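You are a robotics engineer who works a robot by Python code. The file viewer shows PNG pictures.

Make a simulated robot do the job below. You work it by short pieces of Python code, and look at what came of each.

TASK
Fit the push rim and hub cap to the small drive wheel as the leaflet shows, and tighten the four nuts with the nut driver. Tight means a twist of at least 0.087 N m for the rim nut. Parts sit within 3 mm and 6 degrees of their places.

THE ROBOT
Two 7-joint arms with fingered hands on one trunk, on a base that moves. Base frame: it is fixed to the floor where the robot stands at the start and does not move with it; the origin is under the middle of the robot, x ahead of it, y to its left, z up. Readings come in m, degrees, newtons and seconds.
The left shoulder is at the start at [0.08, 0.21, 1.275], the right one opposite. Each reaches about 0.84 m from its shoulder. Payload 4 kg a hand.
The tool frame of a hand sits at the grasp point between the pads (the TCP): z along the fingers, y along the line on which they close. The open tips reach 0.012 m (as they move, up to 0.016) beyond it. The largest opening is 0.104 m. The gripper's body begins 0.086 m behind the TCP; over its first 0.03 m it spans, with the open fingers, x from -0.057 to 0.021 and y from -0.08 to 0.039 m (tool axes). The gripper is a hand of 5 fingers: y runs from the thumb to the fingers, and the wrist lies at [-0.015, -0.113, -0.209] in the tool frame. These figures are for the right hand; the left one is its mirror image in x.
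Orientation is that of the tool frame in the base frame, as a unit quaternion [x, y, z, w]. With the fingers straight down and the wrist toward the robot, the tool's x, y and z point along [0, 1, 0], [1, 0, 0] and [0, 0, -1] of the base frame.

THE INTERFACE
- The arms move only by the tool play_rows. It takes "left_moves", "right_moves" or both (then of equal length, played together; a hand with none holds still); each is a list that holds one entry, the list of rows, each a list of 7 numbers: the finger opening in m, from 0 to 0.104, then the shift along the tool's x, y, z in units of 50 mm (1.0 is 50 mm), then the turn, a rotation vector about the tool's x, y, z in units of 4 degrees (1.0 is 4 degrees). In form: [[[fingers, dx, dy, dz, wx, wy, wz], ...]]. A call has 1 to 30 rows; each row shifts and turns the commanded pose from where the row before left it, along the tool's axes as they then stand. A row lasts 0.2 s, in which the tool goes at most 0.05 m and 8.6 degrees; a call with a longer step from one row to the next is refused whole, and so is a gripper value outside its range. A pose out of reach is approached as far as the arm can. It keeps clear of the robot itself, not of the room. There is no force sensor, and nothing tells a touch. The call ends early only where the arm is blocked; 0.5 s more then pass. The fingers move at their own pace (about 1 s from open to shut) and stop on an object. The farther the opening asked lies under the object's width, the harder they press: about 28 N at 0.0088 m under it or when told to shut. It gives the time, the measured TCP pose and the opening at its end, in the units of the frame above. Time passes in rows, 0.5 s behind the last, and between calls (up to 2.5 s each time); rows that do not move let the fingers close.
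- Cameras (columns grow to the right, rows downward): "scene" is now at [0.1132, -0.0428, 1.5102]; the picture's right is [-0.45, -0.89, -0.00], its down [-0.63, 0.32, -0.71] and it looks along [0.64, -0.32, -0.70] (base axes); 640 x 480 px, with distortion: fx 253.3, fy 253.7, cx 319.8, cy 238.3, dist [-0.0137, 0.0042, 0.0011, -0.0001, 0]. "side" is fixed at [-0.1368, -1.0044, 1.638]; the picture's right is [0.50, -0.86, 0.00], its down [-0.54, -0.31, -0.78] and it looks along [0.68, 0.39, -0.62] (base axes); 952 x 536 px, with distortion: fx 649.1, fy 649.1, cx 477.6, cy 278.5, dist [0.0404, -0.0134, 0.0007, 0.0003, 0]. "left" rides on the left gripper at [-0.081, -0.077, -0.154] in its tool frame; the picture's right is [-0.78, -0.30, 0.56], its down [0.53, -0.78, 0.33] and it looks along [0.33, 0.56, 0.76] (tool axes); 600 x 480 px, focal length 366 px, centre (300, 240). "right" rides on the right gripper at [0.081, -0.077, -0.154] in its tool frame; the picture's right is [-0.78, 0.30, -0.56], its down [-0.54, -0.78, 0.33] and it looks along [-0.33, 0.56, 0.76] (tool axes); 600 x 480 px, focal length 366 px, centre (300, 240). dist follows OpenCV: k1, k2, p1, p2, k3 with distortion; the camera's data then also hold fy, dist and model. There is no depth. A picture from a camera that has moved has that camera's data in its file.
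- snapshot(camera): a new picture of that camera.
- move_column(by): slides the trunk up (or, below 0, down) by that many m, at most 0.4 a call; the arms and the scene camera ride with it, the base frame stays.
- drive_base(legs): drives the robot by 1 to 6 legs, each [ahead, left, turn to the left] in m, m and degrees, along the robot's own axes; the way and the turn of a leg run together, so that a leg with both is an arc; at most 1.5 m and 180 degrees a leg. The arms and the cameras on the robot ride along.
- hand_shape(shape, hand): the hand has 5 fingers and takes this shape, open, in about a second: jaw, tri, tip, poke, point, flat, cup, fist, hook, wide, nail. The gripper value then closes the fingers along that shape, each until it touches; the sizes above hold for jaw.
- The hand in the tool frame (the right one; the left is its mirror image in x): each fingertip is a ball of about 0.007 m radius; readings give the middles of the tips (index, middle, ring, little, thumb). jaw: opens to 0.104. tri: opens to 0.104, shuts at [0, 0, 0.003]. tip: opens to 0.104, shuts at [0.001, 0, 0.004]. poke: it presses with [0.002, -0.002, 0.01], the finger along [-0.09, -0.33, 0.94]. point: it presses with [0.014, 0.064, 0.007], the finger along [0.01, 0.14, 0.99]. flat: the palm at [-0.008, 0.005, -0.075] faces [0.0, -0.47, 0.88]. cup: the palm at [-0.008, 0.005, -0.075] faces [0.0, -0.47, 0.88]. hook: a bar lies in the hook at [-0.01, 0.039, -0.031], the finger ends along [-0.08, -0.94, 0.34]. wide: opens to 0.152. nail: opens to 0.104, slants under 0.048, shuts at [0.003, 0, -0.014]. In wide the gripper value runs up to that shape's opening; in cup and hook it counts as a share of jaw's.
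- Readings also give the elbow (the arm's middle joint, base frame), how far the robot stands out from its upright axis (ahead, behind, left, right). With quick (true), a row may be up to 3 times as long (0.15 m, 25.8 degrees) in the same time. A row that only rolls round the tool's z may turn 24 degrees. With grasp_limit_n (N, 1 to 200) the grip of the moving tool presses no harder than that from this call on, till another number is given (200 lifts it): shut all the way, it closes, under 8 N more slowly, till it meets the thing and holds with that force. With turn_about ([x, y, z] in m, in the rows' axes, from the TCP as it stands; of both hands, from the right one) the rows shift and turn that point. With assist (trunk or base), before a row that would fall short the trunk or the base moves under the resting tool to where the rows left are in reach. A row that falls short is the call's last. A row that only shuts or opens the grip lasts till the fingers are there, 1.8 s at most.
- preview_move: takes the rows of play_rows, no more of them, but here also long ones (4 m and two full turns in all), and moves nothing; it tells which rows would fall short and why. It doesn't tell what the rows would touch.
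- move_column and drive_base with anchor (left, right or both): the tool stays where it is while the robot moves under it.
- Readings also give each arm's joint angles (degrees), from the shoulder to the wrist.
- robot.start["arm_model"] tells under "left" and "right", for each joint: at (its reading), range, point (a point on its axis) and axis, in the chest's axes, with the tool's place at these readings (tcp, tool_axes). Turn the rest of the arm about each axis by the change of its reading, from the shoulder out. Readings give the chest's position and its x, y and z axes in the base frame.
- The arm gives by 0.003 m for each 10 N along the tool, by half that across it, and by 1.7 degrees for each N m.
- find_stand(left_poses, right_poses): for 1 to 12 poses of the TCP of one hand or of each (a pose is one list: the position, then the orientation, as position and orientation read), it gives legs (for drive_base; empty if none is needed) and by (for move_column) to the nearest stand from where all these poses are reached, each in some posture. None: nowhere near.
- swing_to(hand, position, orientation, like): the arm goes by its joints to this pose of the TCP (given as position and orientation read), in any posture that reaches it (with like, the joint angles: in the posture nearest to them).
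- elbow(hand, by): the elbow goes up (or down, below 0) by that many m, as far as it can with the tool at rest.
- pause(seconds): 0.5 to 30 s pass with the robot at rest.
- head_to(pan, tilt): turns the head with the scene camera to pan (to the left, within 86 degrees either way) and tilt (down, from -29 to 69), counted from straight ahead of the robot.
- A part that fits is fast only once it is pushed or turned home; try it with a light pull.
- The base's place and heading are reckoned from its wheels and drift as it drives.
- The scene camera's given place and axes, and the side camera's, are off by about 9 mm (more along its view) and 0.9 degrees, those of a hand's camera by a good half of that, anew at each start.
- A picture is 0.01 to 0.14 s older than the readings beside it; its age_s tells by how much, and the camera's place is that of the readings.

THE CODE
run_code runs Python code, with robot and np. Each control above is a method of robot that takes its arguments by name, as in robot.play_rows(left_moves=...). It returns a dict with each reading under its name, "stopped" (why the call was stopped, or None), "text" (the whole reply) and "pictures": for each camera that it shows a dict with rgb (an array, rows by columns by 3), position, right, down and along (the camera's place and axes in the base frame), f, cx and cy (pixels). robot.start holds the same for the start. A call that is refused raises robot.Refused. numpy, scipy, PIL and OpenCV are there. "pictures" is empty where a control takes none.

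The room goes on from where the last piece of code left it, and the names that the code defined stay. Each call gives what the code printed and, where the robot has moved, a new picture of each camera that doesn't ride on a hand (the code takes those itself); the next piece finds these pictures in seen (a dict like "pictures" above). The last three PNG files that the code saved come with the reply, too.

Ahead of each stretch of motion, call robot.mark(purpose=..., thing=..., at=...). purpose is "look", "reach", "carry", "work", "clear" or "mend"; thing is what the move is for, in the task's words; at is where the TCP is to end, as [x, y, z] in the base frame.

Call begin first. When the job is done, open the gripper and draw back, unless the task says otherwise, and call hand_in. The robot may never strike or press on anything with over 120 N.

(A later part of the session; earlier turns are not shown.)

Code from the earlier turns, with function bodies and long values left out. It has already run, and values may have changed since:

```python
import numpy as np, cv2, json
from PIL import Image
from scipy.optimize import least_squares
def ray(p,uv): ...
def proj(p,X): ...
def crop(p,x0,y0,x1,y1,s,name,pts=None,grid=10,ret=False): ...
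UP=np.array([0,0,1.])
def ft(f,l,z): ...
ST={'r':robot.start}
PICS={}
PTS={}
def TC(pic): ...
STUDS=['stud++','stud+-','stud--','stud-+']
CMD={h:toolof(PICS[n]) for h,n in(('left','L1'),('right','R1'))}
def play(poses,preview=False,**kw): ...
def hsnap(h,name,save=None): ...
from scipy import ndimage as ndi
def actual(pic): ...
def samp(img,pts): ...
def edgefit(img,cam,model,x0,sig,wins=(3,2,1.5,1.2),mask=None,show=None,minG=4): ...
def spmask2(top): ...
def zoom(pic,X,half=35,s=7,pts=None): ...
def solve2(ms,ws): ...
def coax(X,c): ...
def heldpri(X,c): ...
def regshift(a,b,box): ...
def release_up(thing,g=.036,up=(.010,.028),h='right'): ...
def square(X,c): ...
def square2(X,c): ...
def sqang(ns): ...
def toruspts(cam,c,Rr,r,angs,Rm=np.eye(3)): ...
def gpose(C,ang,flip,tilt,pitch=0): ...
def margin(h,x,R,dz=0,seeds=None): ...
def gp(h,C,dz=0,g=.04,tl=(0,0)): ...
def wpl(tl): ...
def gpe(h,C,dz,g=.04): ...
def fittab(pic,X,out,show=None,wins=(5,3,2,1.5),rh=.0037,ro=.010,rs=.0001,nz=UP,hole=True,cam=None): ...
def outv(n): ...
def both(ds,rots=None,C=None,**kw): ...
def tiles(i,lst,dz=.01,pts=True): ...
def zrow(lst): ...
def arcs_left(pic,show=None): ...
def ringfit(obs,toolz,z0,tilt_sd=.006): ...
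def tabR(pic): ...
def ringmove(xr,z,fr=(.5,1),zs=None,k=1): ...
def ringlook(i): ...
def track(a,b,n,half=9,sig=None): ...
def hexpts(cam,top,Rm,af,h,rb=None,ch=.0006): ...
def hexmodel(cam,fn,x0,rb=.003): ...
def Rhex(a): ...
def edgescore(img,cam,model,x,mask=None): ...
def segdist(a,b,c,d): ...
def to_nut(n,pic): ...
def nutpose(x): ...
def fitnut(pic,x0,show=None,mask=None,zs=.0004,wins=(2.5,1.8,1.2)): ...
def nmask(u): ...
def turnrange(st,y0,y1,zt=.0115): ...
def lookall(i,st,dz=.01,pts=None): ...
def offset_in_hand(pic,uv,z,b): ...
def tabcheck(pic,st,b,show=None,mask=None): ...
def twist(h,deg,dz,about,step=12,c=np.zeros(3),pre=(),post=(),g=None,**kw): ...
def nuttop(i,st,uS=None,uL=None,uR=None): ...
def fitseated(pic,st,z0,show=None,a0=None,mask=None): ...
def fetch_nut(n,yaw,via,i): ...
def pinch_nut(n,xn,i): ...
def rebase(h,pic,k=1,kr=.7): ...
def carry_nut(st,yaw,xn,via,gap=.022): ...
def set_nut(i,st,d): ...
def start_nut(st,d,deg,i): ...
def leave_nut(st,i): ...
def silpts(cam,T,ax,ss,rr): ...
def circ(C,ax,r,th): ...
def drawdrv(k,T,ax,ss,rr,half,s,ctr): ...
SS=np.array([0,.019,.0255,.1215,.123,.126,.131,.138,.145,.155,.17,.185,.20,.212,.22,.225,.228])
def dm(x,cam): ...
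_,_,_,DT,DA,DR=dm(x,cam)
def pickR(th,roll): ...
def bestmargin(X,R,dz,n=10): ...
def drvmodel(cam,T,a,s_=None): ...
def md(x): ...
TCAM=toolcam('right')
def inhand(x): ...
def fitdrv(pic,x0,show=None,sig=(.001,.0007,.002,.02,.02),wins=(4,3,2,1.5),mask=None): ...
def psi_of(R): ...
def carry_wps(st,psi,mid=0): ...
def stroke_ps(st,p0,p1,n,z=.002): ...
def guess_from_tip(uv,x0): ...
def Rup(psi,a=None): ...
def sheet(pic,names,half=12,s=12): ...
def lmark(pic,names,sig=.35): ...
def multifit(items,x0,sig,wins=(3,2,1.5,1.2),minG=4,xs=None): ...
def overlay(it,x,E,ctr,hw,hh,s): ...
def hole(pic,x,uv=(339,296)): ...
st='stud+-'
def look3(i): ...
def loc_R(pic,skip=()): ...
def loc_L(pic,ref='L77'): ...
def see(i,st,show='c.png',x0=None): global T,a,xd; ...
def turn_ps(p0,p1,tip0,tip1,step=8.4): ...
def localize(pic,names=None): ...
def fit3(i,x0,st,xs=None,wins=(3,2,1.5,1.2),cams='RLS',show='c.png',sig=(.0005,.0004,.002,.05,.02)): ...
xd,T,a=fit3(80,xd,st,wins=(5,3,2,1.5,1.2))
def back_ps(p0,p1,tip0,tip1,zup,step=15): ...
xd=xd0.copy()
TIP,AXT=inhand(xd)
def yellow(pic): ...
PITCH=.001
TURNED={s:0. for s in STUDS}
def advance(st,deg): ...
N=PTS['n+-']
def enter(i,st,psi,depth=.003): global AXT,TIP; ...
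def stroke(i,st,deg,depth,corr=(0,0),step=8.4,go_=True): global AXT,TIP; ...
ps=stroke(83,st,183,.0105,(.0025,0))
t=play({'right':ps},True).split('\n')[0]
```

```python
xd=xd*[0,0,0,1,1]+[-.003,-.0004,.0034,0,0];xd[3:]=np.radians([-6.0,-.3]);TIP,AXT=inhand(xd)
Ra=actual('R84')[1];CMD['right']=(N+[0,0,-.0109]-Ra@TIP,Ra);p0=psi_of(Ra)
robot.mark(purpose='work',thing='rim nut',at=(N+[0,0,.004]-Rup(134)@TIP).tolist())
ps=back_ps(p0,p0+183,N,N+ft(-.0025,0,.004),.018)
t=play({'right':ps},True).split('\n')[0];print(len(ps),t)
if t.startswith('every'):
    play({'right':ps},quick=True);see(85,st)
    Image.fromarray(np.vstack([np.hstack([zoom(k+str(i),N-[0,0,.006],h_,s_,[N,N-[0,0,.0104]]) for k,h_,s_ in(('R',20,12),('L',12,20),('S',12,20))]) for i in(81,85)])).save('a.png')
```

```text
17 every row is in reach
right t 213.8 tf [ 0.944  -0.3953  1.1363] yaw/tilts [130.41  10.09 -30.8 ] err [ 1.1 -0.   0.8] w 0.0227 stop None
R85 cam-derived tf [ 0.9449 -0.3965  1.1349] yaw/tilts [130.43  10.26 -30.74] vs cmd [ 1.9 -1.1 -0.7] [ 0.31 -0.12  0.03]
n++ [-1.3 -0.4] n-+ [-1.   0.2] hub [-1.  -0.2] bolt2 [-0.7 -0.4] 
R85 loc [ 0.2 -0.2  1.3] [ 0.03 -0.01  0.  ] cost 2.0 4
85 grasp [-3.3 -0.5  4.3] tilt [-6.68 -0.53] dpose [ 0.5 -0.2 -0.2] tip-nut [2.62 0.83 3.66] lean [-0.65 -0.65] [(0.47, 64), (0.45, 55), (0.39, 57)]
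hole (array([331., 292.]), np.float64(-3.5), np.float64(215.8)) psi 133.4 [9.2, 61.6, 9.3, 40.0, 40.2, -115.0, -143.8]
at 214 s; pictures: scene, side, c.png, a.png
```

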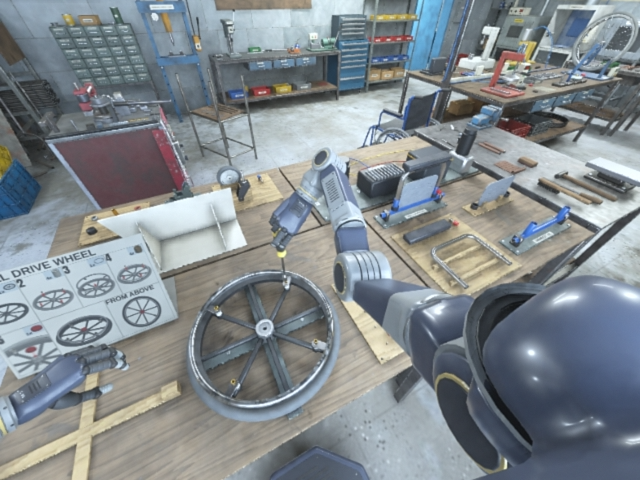

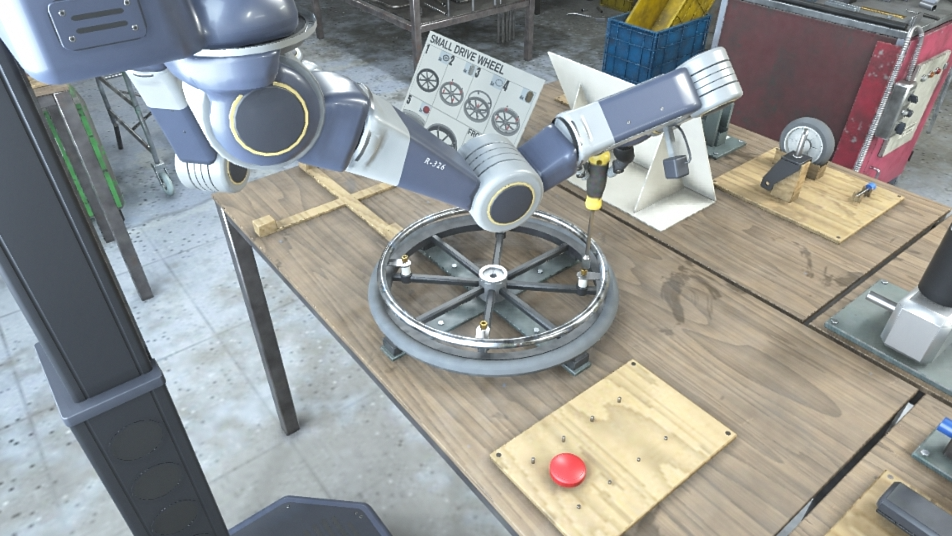

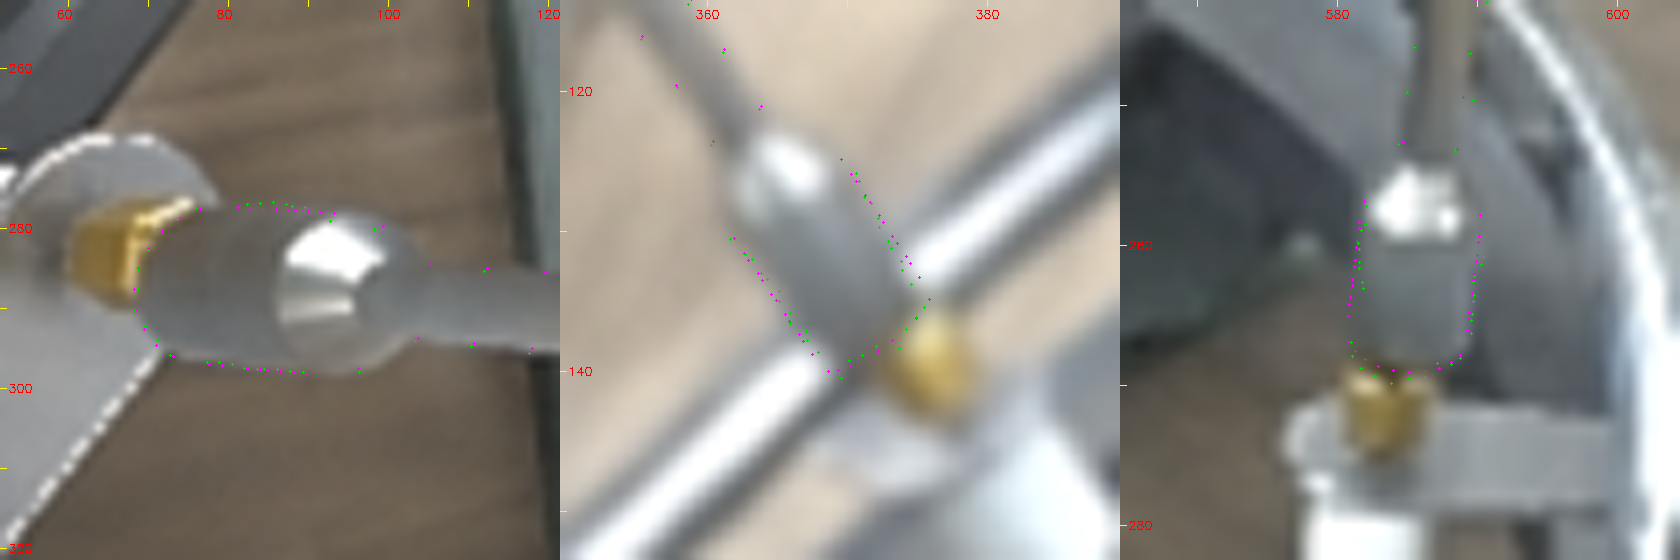

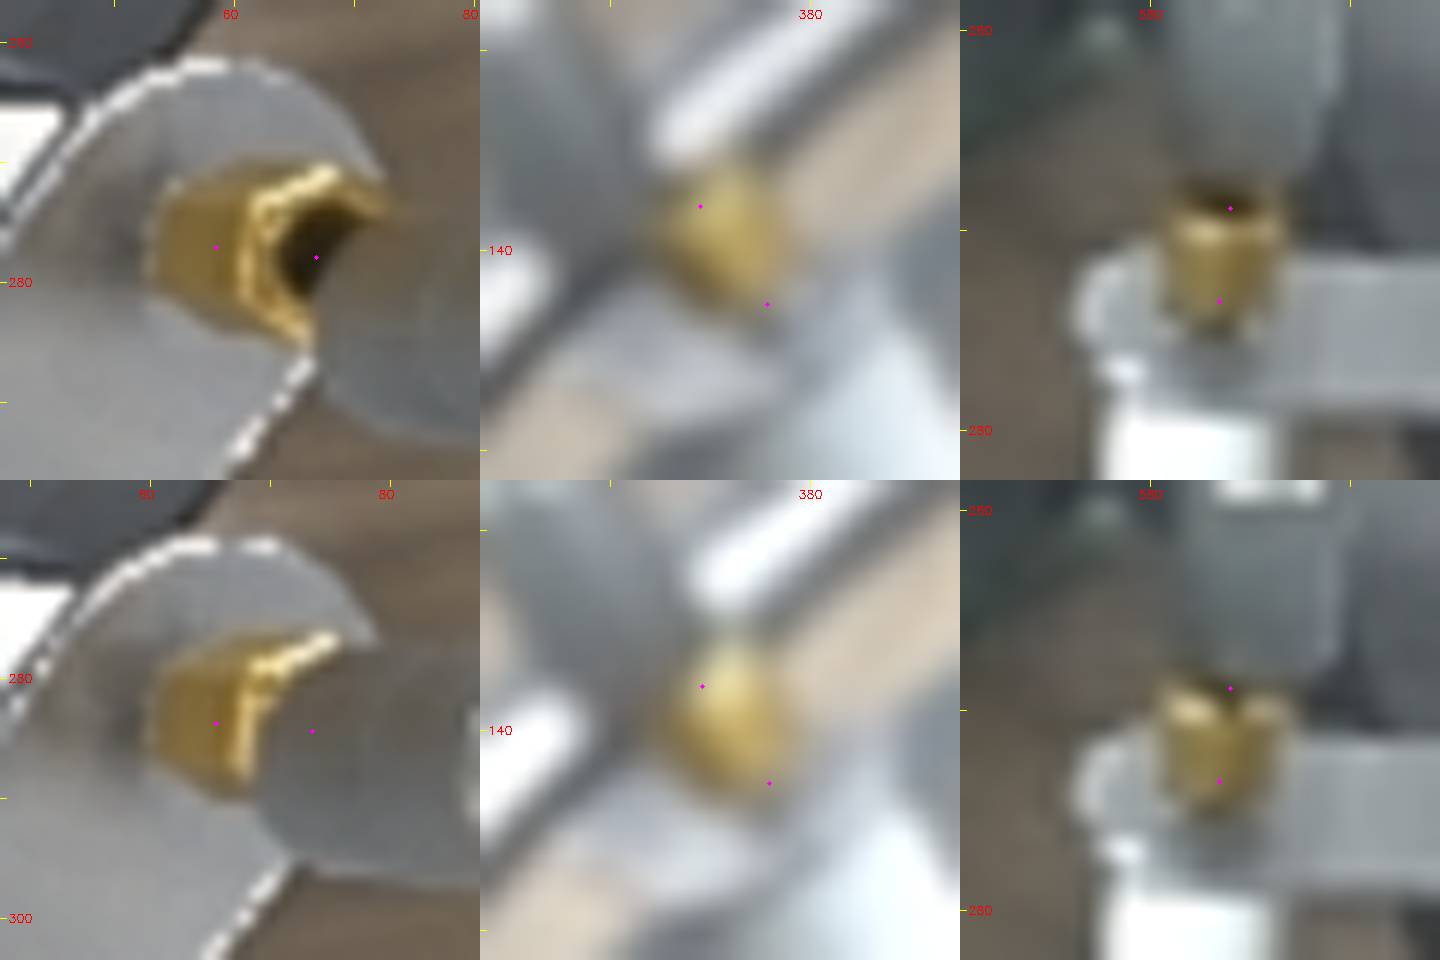

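```python
def avg(cam,n=6):
    return np.mean([robot.snapshot(camera=cam)['pictures'][cam]['rgb'].astype(np.float32) for _ in range(n)],0)
def prof(pic,X,zs,w=.003):
    c=TC(pic);v=c['position']-X;v[2]=0;v/=np.linalg.norm(v);b=np.cross(UP,v);out=[]
    g=c['rgb'].astype(np.float32)
    P=np.array([[X*[1,1,0]+[0,0,z]+v*.005+b*o for o in np.linspace(-w,w,7)] for z in zs]);u=proj(c,P.reshape(-1,3)).reshape(len(zs),7,2)
    return samp(g,u).mean(1)
zs=np.arange(.918,.942,.00025)
import PIL.ImageDraw as ID
def plot(curves,xs,name,W=1200,H=500):
    im=Image.new('RGB',(W,H),'white');d_=ID.Draw(im);lo=min(np.min(c) for _,c in curves);hi=max(np.max(c) for _,c in curves);cols=['red','green','blue','black','orange','purple','cyan','brown','gray','magenta']
    for x in np.arange(np.ceil(xs[0]),xs[-1]): X=(x-xs[0])/(xs[-1]-xs[0])*W;d_.line([X,0,X,H],fill=(225,225,225));d_.text((X+2,H-12),'%d'%x,fill='black')
    for j,(n,c) in enumerate(curves): d_.line([((x-xs[0])/(xs[-1]-xs[0])*W,H-15-(y-lo)/(hi-lo)*(H-30)) for x,y in zip(xs,c)],fill=cols[j%10],width=2);d_.text((5,5+12*j),n,fill=cols[j%10])
    im.save(name)
def brass(p): return (p[...,0]-p[...,2])/(p.sum(-1)/3+10)
plot([(k,brass(prof(k,N,zs))) for k in('S71','S72','S77','S78','S81','S85')],zs*1e3,'a.png')
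plot([(k,brass(prof(k,N,zs))) for k in('R78','R81','R85')]+[(k,brass(prof(k,N,zs))) for k in('L77','L78','L81','L85')],zs*1e3,'b.png')
```

```text
at 214 s; pictures: a.png, b.png
```

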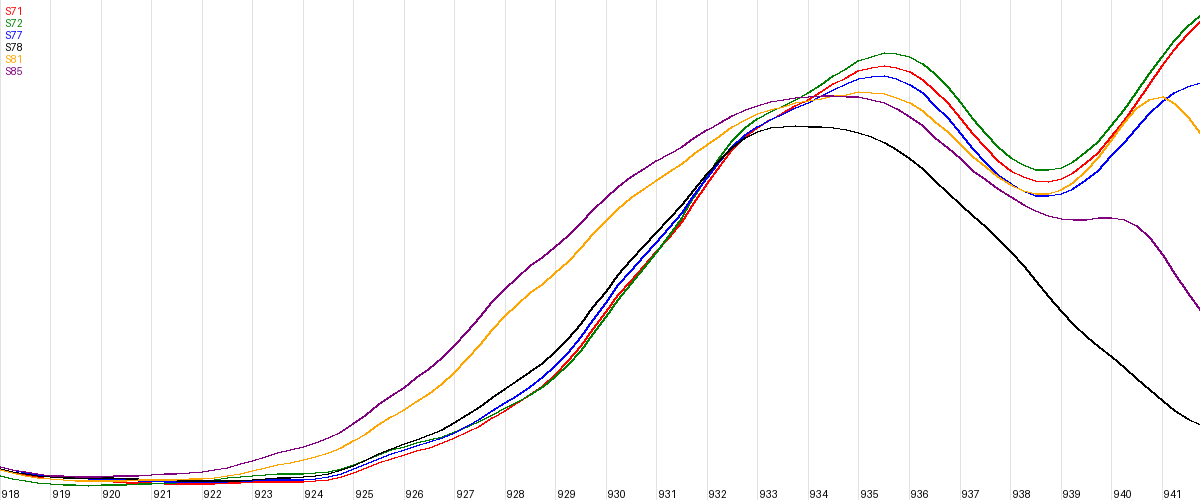

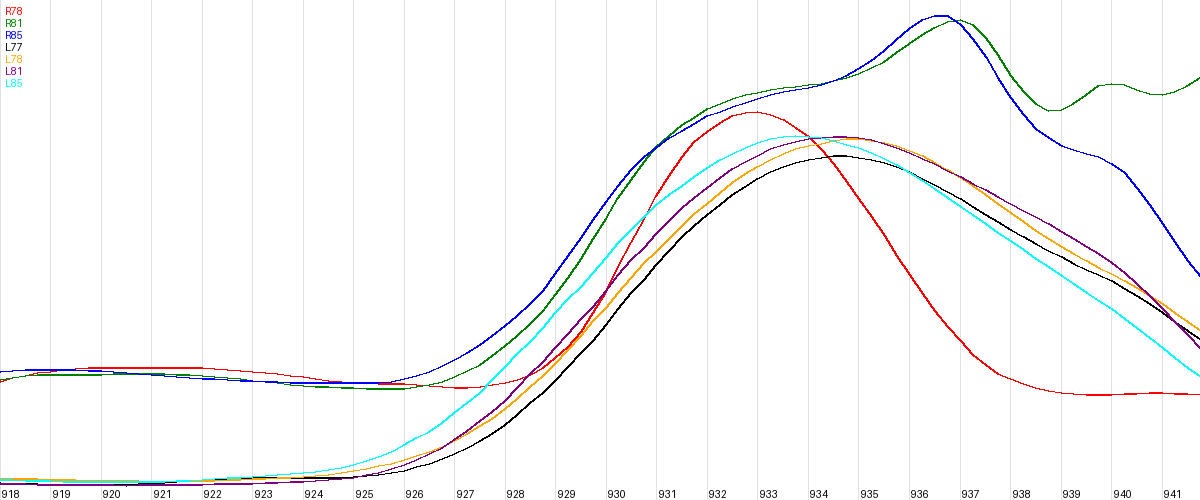

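```python
def holefit(pic,u0):
    """centre of the hang hole from its outline"""
    g=PICS[pic]['rgb'].astype(np.float32);g=cv2.GaussianBlur(g,(0,0),.6);th=np.radians(np.arange(-130,131,10));E=np.c_[np.cos(th),np.sin(th)]@np.array([[9.0,-.8],[-.6,8.3]]);n=E/np.linalg.norm(E,axis=1,keepdims=True)
    def sc(c): return np.sqrt(np.linalg.norm(samp(g,c+E+.8*n)-samp(g,c+E-.8*n),axis=1)).mean()
    best=max(((sc(np.array([u,v])),u,v) for u in np.arange(u0[0]-6,u0[0]+6.1,1) for v in np.arange(u0[1]-22,u0[1]+22.1,1)))
    best=max(((sc(np.array([u,v])),u,v) for u in np.arange(best[1]-1,best[1]+1.01,.2) for v in np.arange(best[2]-1,best[2]+1.01,.2)))
    return np.array(best[1:]),best[0]
def hole2(pic,x,u0=None):
    u,q=holefit(pic,HOLE if u0 is None else u0);T_,a_=inhand(x);o,d_=ray(TCAM,u)
    s=least_squares(lambda t:[np.linalg.norm(np.cross(o+d_*t[0]-T_,a_))-.0158],[.15]).x[0];P=o+d_*s-T_;r=P-a_*(P@a_);xp=np.array([a_[2],0,-a_[0]]);xp/=np.linalg.norm(xp)
    return np.round(u,1),round(float(np.degrees(np.arctan2(r@np.cross(a_,xp),r@xp))),1),round(float(q),1)
HOLE=np.array([333,293.])
for k in('R77','R79','R80','R81','R83','R84','R85'): print(k,holefit(k,HOLE))
LOG={}
def see(i,st,show='c.png',x0=None,wins=(4,3,2,1.5,1.2)):
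    global xd,T,a,HOLE
    look3(i);loc_R(f'R{i}',['n'+st[4:],'bolt4'] if st=='stud+-' else ['n'+st[4:]]);loc_L(f'L{i}')
    xd,T,a=fit3(i,xd if x0 is None else x0,st,show=show,wins=wins,sig=(.0005,.0004,.001,.05,.02));h=hole2(f'R{i}',xd);HOLE=h[0]
    print('hole',h,'psi %.1f'%psi_of(actual(f'R{i}')[1]),np.round(ST['r']['right_joint angles']),ST['r']['right_width']);LOG[i]=dict(xd=xd.copy(),T=T,a=a,hole=h,st=st,turned=TURNED[st])
def full_stroke(i,st,psi,deg,depth=.0065,corr=(0,0),**kw):
    global TIP,AXT
    N=PTS['n'+st[4:]];TIP,AXT=inhand(xd);Ra=actual(f'R{i}')[1];CMD['right']=(T-Ra@TIP,Ra);R1=Rup(psi);h=(T-N)[2];off=np.linalg.norm((T-N)[:2])
    zs=([h] if off>.002 else [])+[min(h,max(.002,h*.6)),.0005,-.003,-depth]
    ps=[(N+[0,0,z]-R1@TIP,R1,0) for z in zs]+turn_ps(psi,psi-deg,N+[0,0,-depth],N+ft(corr[0],corr[1],-depth-PITCH*deg/360))
    t=play({'right':ps},True).split('\n')[0];assert t.startswith('every'),t
    robot.mark(purpose='work',thing='rim nut',at=ps[-1][0].tolist());r=play({'right':ps},**kw);assert not r['stopped'] and 'out of reach' not in r['text'],r['text']
def go_back(i,st,psi,corr=(0,0),step=8.4,hov=.004,**kw):
    global TIP,AXT
    N=PTS['n'+st[4:]];TIP,AXT=inhand(xd);Ra=actual(f'R{i}')[1];CMD['right']=(T-Ra@TIP,Ra);p0=psi_of(Ra)
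    while p0>psi-20: p0-=360
    while p0<psi-380: p0+=360
    ps=back_ps(p0,psi,N,N+ft(corr[0],corr[1],hov),.0065-(T-N)[2],step)
    t=play({'right':ps},True).split('\n')[0];assert t.startswith('every'),t
    robot.mark(purpose='work',thing='rim nut',at=ps[-1][0].tolist());r=play({'right':ps},quick=step>8.5,**kw);assert not r['stopped'] and 'out of reach' not in r['text'],r['text']
full_stroke(85,st,133,183,corr=(.0025,0));advance(st,180);see(86,st,'a.png')
if np.linalg.norm((T-N)[:2])<.0015 and (T-N)[2]<-.004:
    go_back(86,st,133,corr=(-.003,0));see(87,st)
```

```text
R77 (array([337.8, 295.6]), np.float32(12.291495))
R79 (array([337.4, 295.2]), np.float32(12.782516))
R80 (array([337., 295.]), np.float32(6.1374564))
R81 (array([334. , 293.2]), np.float32(12.476878))
R83 (array([334., 293.]), np.float32(12.337128))
R84 (array([333.8, 293. ]), np.float32(6.898373))
R85 (array([332.2, 292.4]), np.float32(12.473955))
right t 219.7 tf [ 0.9515 -0.389   1.1324] yaw/tilts [-52.79   9.47 -30.09] err [-1.1  3.3  6.9] w 0.0236 stop None
R86 cam-derived tf [ 0.9506 -0.3874  1.1341] yaw/tilts [-52.81   9.43 -30.21] vs cmd [-2.   4.9  8.7] [-0.65 -0.08  0.07]

86 grasp [-4.2 -0.3  3. ] tilt [-7.98 -0.53] dpose [ 0.3 -1.3 -1.5] tip-nut [-2.17 -1.94  1.93] lean [0.67 1.4 ] [(0.49, 69), (0.56, 56), (0.34, 53)]
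hole (array([334.2, 289.6]), 2.0, 7.1) psi -49.9 [ -24.   67.   18.   29.  -65. -101.   48.] 0.0236
at 220 s; pictures: scene, side, a.png
```

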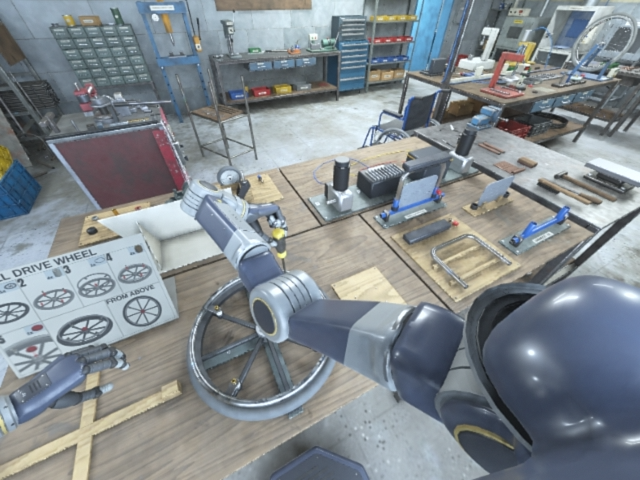

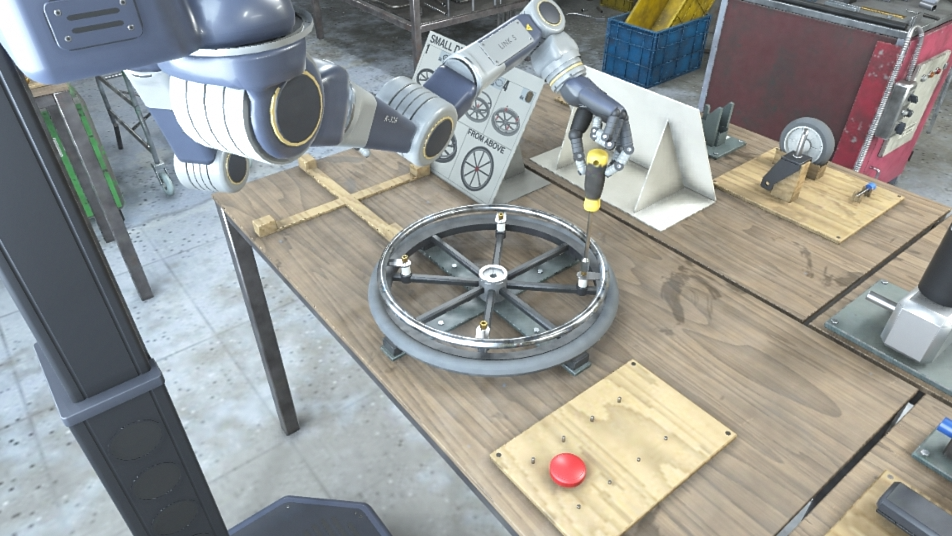

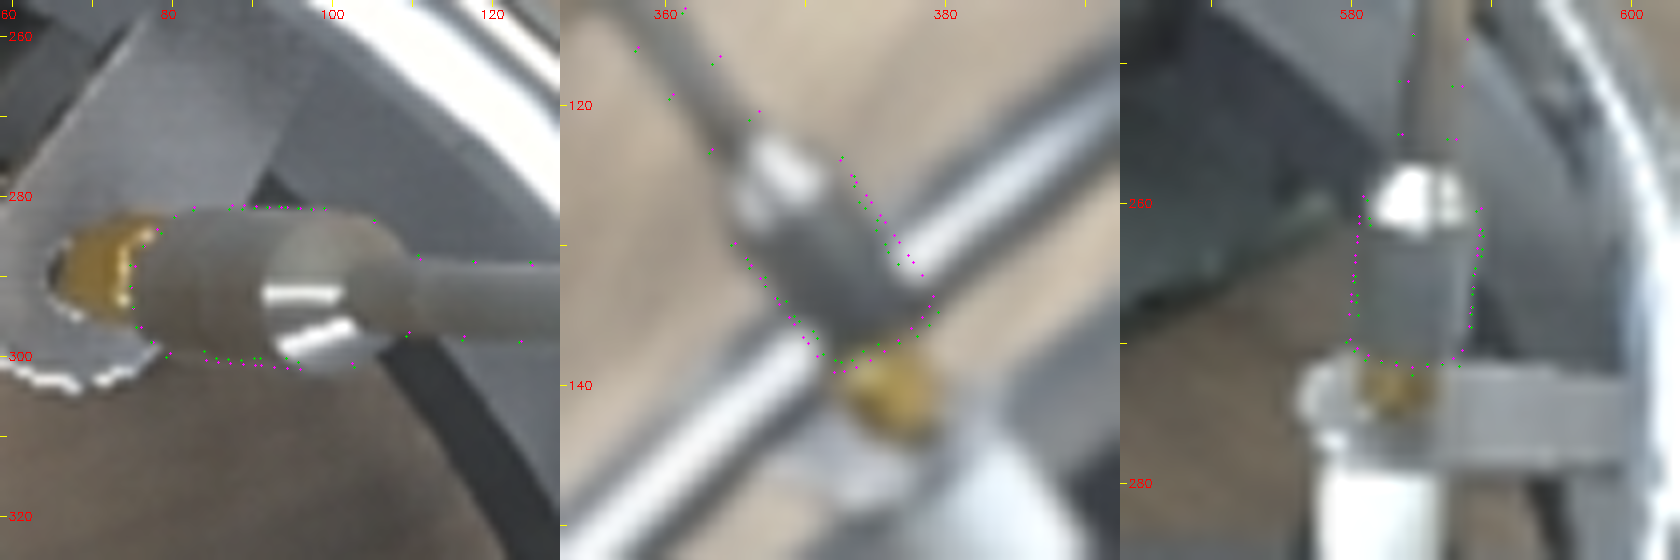

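```python
for s_ in STUDS: PTS['m'+s_[4:]]=PTS['n'+s_[4:]].copy()   # dark-hole landmarks stay as they were
DZN=.0017
xd=LOG[86]['xd']*[0,1,0,0,1]+[-.0035,0,.004,np.radians(-7.2),0]
robot.mark(purpose='mend',thing='nut driver',at=(N+[0,0,.006]-Rup(133)@TIP).tolist())
CMD['right']=(CMD['right'][0]+ft(-.0025,0,0),CMD['right'][1])
ps=back_ps(-50,133,N,N+ft(-.003,0,DZN+.0045),.016,8.4)
t=play({'right':ps},True).split('\n')[0];print(len(ps),t)
if t.startswith('every'):
    play({'right':ps});see(87,st)
    plot([(k,brass(prof(k,N,zs))) for k in('L77','L81','L85','L87','R81','R85','R87')],zs*1e3,'b.png')
    lmark('S87',['n--','n-+','hub','bolt1','bolt3','bolt4'])
    Image.fromarray(np.vstack([np.hstack([zoom(k+str(i),N-[0,0,.006],h_,s_,[N,N-[0,0,.0104]]) for k,h_,s_ in(('R',20,12),('L',12,20),('S',12,20))]) for i in(85,87)])).save('a.png')
```

```text
26 every row is in reach
right t 225.3 tf [ 0.9438 -0.3929  1.14  ] yaw/tilts [130.1   10.46 -30.  ] err [1.4 2.5 1.8] w 0.0229 stop None
R87 cam-derived tf [ 0.9442 -0.395   1.1388] yaw/tilts [130.16  10.38 -30.04] vs cmd [1.9 0.4 0.6] [-0.19 -0.37  0.01]
n++ [-0.5 -1.1] n-+ [-0.2 -0.9] hub [-0.3 -1.3] bolt2 [-0.2 -1.2] 
R87 loc [ 0.9 -0.5  0.3] [-0.   -0.02 -0.02] cost 1.1 4
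87 grasp [-4.   0.   3.3] tilt [-8.21 -1.27] dpose [-0.2  0.6  0.1] tip-nut [6.87 3.25 8.42] lean [-2.05 -0.45] [(0.47, 61), (0.43, 58), (0.56, 51)]
hole (array([334.2, 290.4]), -2.8, 11.6) psi 133.0 [   8.   61.   10.   41.   39. -115. -143.] 0.0229
n-- [-0.3 -0. ] n-+ [-0.1 -0.9] hub [ 0.1 -0.1] bolt1 [0.1 0.1] bolt3 [-0.1  0. ] bolt4 [0.1 0.2]
at 225 s; pictures: scene, side, c.png, b.png, a.png
```

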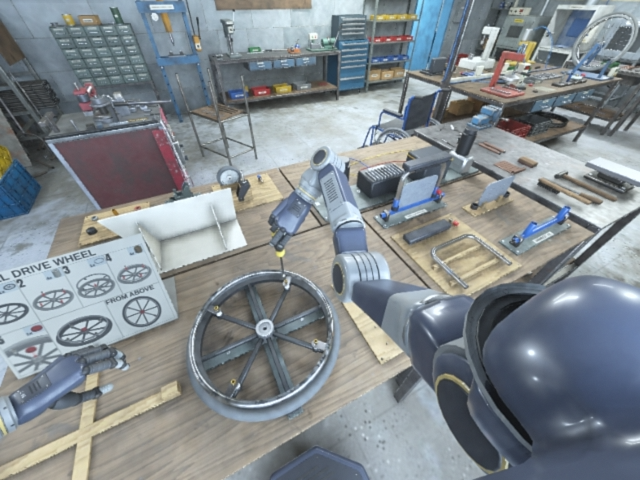

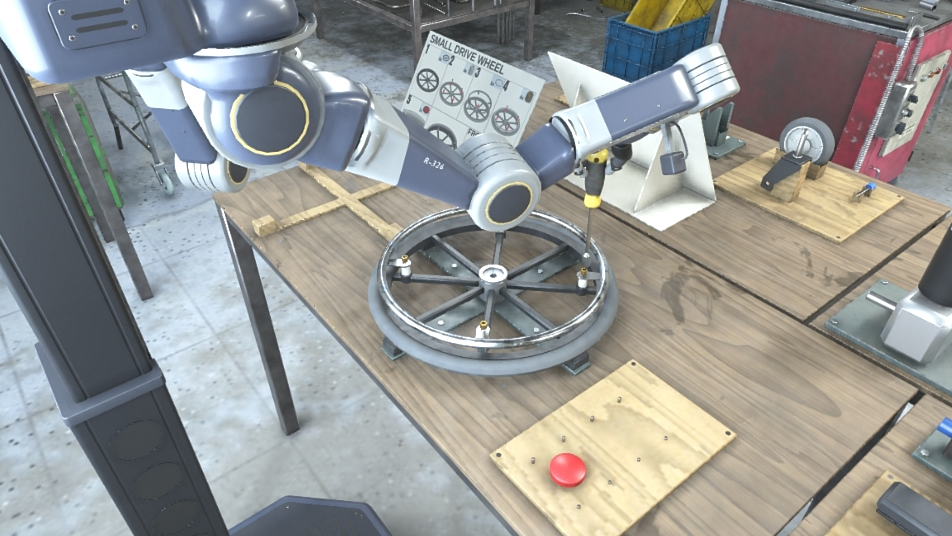

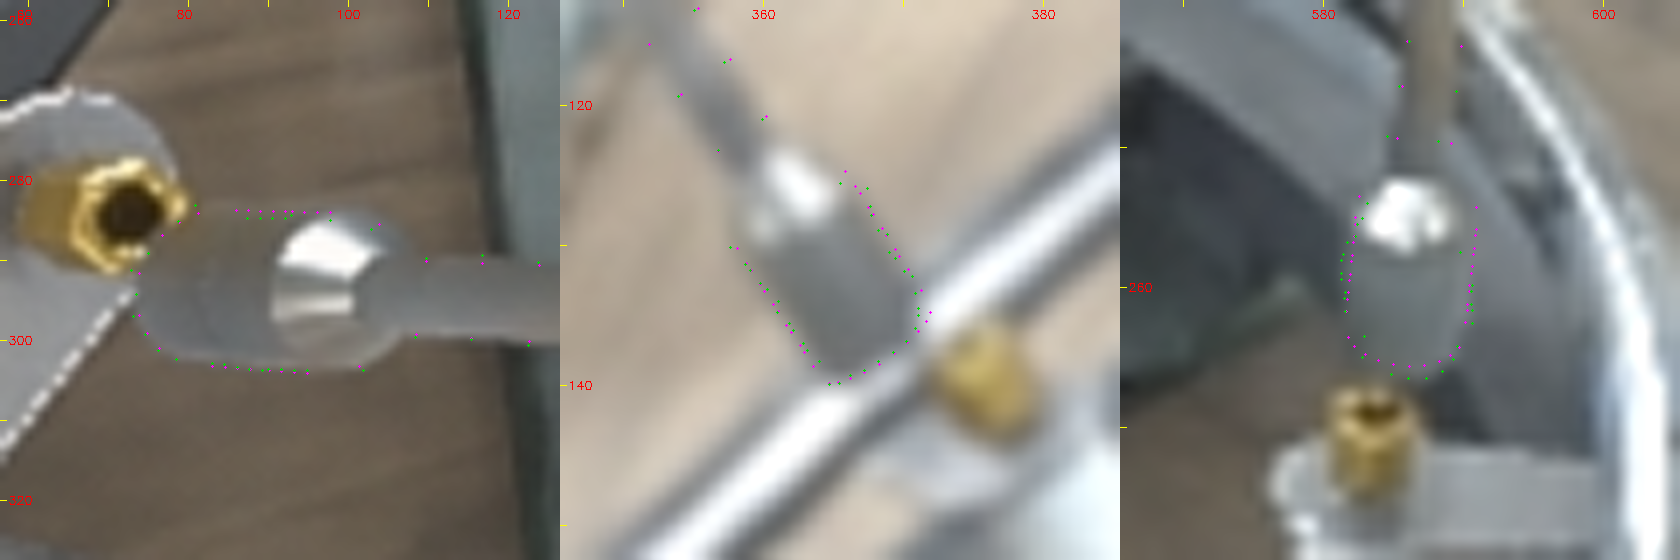

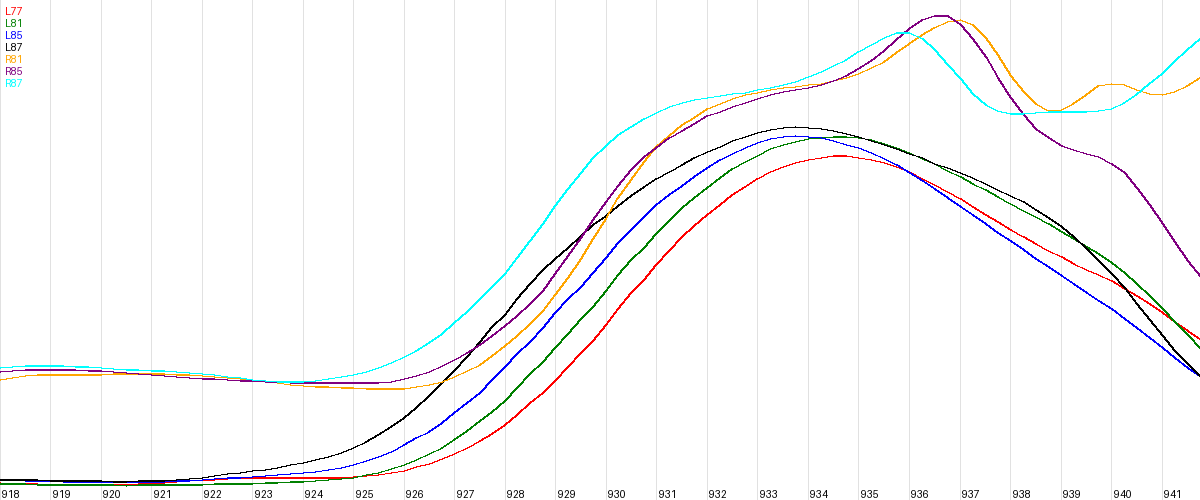

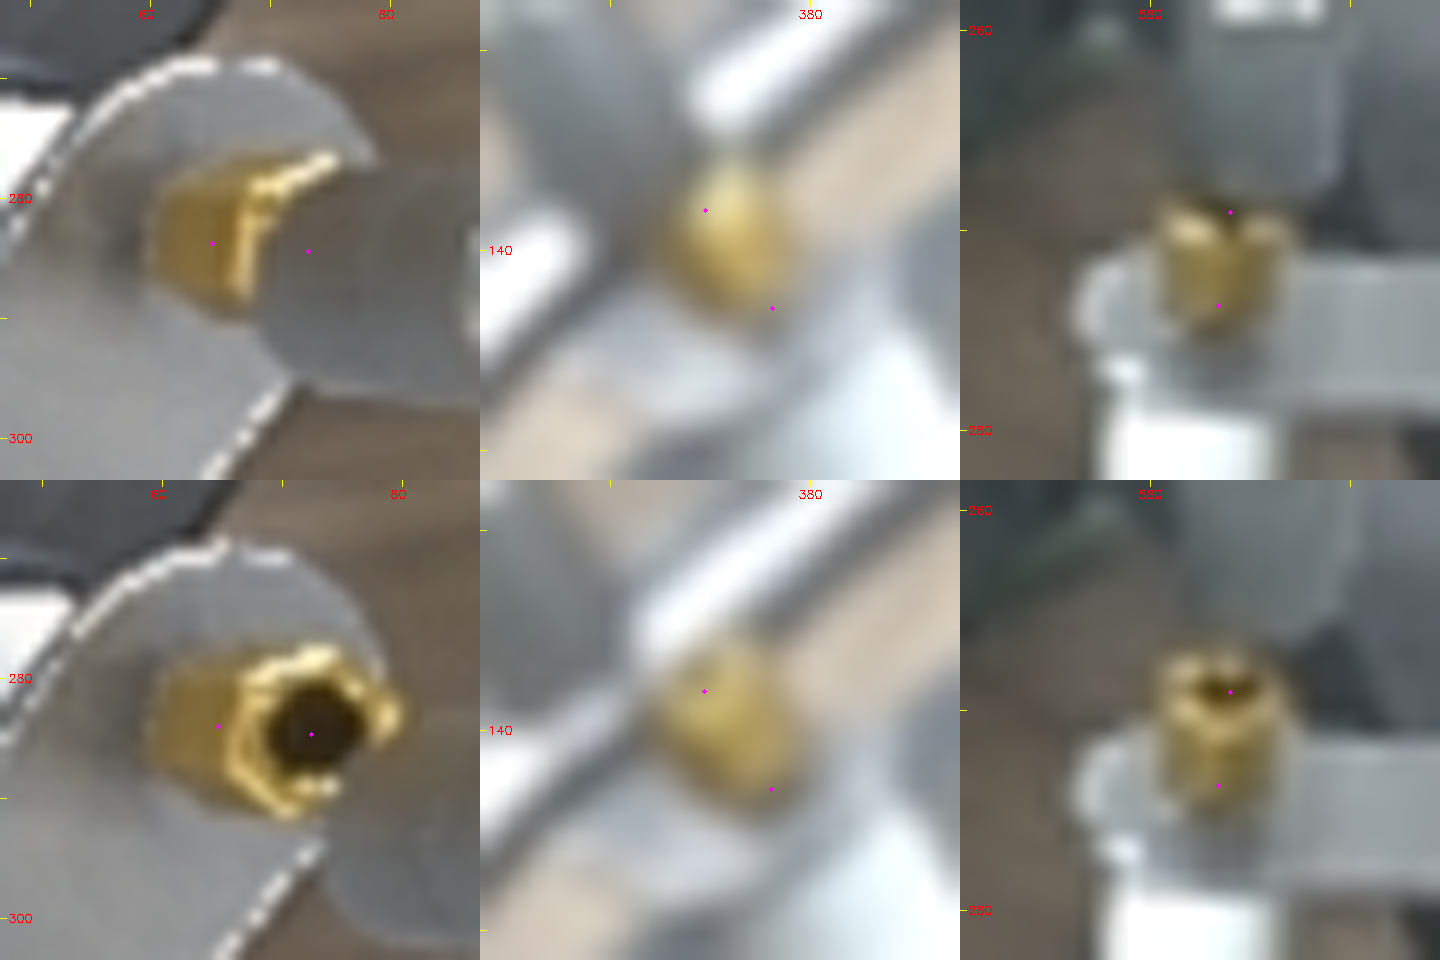

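```python
ZC=.0017
def sockmask(x):
    T_,a_=inhand(x);ss_=np.linspace(0,.03,16);P=np.vstack([circ(T_-a_*s,a_,np.interp(s,SS,DR),np.linspace(0,6.28,24)) for s in ss_]);hull=cv2.convexHull(proj(TCAM,P).astype(np.float32))
    return lambda u:np.array([cv2.pointPolygonTest(hull,(float(p[0]),float(p[1])),True)<-1.3 for p in u])
def nutfit(i,st,x,a0=None,show=None):
    p=TC(f'R{i}');X=PTS['n'+st[4:]];mk=sockmask(x);v=X-p['position'];v/=np.linalg.norm(v);e1_=np.cross(v,UP);e1_/=np.linalg.norm(e1_)
    fn=lambda q:(X+e1_*q[0]+[0,0,q[1]],Rhex(q[2]),.0098,.0104)
    angs=np.radians(np.arange(0,60,3));sc=[max(edgescore(p['rgb'],p,hexmodel(p,fn,[0,z,a_],None),[0,z,a_],mk) for z in(-.0007,0,.0007,.0014)) for a_ in angs]
    x0=[0,0,angs[np.argmax(sc)] if a0 is None else np.radians(a0)];u=proj(p,X)[0].astype(int)
    q,sd,rms,m=edgefit(p['rgb'],p,hexmodel(p,fn,x0),x0,[.001,.0015,.15],wins=(2,1.5,1.2),mask=mk,show=show and((u[0]-22,u[1]-18,u[0]+18,u[1]+22),12,show))
    print(i,'nut side %.2f dz %.2f flat %.1f +- %.1f'%(q[0]*1e3,q[1]*1e3,np.degrees(q[2])%60,np.degrees(sd[2])),m,'top z %.1f'%((X[2]+q[1])*1e3));return np.degrees(q[2])%60,np.degrees(sd[2])
for i_,x_ in((81,np.array([-.0028,-.0003,.0044,np.radians(-5.92),np.radians(-.26)])),(85,np.array([-.0033,-.0005,.0043,np.radians(-6.68),np.radians(-.53)]))): nutfit(i_,st,x_)
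fl,sd_=nutfit(87,st,xd,show='a.png')
def psi_for(flat,az,near): return near+((flat-120+az-near+30)%60-30)
print(psi_for(22.3,-7,133),psi_for(fl,-3,133))
```

```text
81 nut side -0.22 dz 1.86 flat 8.7 +- 3.1 35 top z 938.7
85 nut side -0.27 dz 0.88 flat 7.5 +- 4.6 15 top z 937.7
87 nut side -0.14 dz 0.65 flat 6.8 +- 3.0 40 top z 937.5
135.3 123.77850167956521
at 225 s; pictures: a.png
```

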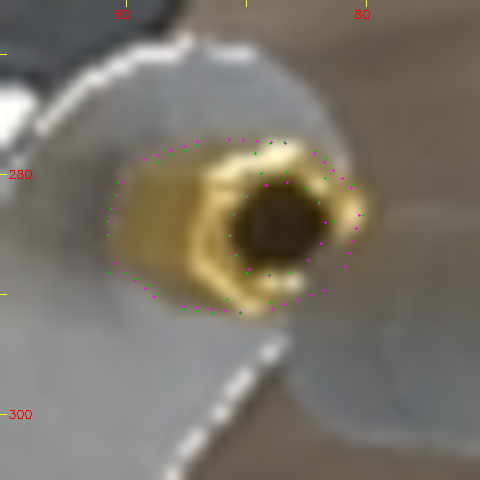

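```python
def ok_play(ps,**kw):
    t=play({'right':ps},True).split('\n')[0];assert t.startswith('every'),t
    r=play({'right':ps},**kw);assert not r['stopped'] and 'out of reach' not in r['text'],r['text'];return r
def enter(i,st,psi,depth=.003,**kw):
    global TIP,AXT
    N=PTS['n'+st[4:]]+[0,0,ZC];TIP,AXT=inhand(xd);Ra=actual(f'R{i}')[1];CMD['right']=(T-Ra@TIP,Ra);R1=Rup(psi);h=(T-N)[2];off=np.linalg.norm((T-N)[:2])
    zs=([h] if off>.0012 else [])+[max(min(h,.003),h*.55),.0008,-depth]
    robot.mark(purpose='work',thing='rim nut',at=(N-[0,0,depth]-R1@TIP).tolist())
    return ok_play([(N+[0,0,z]-R1@TIP,R1,0) for z in zs],**kw)
def inside(st,depth=.0016):
    e=T-PTS['n'+st[4:]]-[0,0,ZC];return np.linalg.norm(e[:2])<.0013 and e[2]<-depth
def turn(i,st,deg,depth=.0065,corr=(0,0),**kw):
    ps=stroke(i,st,deg,depth-ZC,corr);robot.mark(purpose='work',thing='rim nut',at=ps[-1][0].tolist());return ok_play(ps,**kw)
def go_back(i,st,psi,corr=(0,0),step=8.4,hov=.004,**kw):
    global TIP,AXT
    N=PTS['n'+st[4:]]+[0,0,ZC];TIP,AXT=inhand(xd);Ra=actual(f'R{i}')[1];CMD['right']=(T-Ra@TIP,Ra);p0=psi_of(Ra)
    while p0>psi-20: p0-=360
    while p0<psi-380: p0+=360
    ps=back_ps(p0,psi,N,N+ft(corr[0],corr[1],hov),.006-(T-N)[2],step)
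    robot.mark(purpose='work',thing='rim nut',at=ps[-1][0].tolist());return ok_play(ps,quick=step>8.5,**kw)
enter(87,st,131);see(88,st,'a.png')
if inside(st):
    turn(88,st,185,corr=(.0025,0));advance(st,181);see(89,st,'b.png')
    if inside(st,.004):
        go_back(89,st,130,corr=(-.0035,0));see(90,st)
```

```text
right t 226.7 tf [ 0.945  -0.3935  1.1293] yaw/tilts [128.18   8.72 -28.49] err [-0.   2.7 -0.5] w 0.0228 stop None
R88 cam-derived tf [ 0.9453 -0.3947  1.1297] yaw/tilts [128.29   8.73 -28.42] vs cmd [ 0.2  1.5 -0.1] [-0.06  0.24 -0.15]
n++ [ 0.2 -0.5] n-+ [ 0.3 -0.5] hub [ 0.6 -0.7] bolt2 [ 0.8 -0.6] 
R88 loc [ 0.3 -0.6 -0.2] [-0.01 -0.   -0.01] cost 0.7 4
88 grasp [-4.8  0.3  3.7] tilt [-7.96 -1.4 ] dpose [ 0.3  0.2 -0.2] tip-nut [ 0.28  0.61 -2.35] lean [0.3 0.4] [(0.53, 67), (0.45, 59), (0.44, 56)]
hole (array([334.2, 290.2]), -1.8, 12.1) psi 130.8 [   8.   61.   10.   40.   39. -114. -141.] 0.0228
right t 233.1 tf [ 0.9526 -0.3905  1.1256] yaw/tilts [-56.54   8.75 -29.13] err [-0.8  0.4 -0.8] w 0.0222 stop None
R89 cam-derived tf [ 0.9516 -0.3903  1.1256] yaw/tilts [-56.58   8.65 -29.04] vs cmd [-1.8  0.7 -0.7] [-0.19  0.02  0.24]

89 grasp [-5.7 -0.1  3.2] tilt [-7.69 -1.53] dpose [-0.3 -0.3 -1.2] tip-nut [ 0.04  0.4  -6.27] lean [-0.18 -0.07] [(0.43, 66), (0.52, 61), (0.4, 54)]
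hole (array([336.8, 267.6]), 54.5, 7.2) psi -53.9 [ -24.   68.   19.   27.  -65. -101.   53.] 0.0222
right t 238.9 tf [ 0.9408 -0.398   1.1369] yaw/tilts [126.87   8.49 -29.48] err [ 0.6 -0.9  0.5] w 0.0218 stop None
R90 cam-derived tf [ 0.9398 -0.3984  1.1381] yaw/tilts [126.8    8.51 -29.61] vs cmd [-0.3 -1.2  1.7] [ 0.43 -0.16 -0.44]
n++ [ 0.2 -0.9] n-+ [ 0.8 -0.5] hub [ 1. -1.] bolt2 [ 1.1 -0.9] 
R90 loc [ 0.3 -1.1 -0.2] [-0.02 -0.01 -0.01] cost 1.6 4
90 grasp [-5.7  0.1  5.4] tilt [-9.07 -1.14] dpose [ 0.2  0.1 -0.2] tip-nut [-0.57  3.18  4.85] lean [-0.81 -1.59] [(0.49, 65), (0.44, 60), (0.42, 53)]
hole (array([330.4, 290.6]), -1.4, 11.1) psi 129.6 [   8.   60.   12.   43.   39. -116. -139.] 0.0218
at 239 s; pictures: scene, side, a.png, b.png, c.png
```

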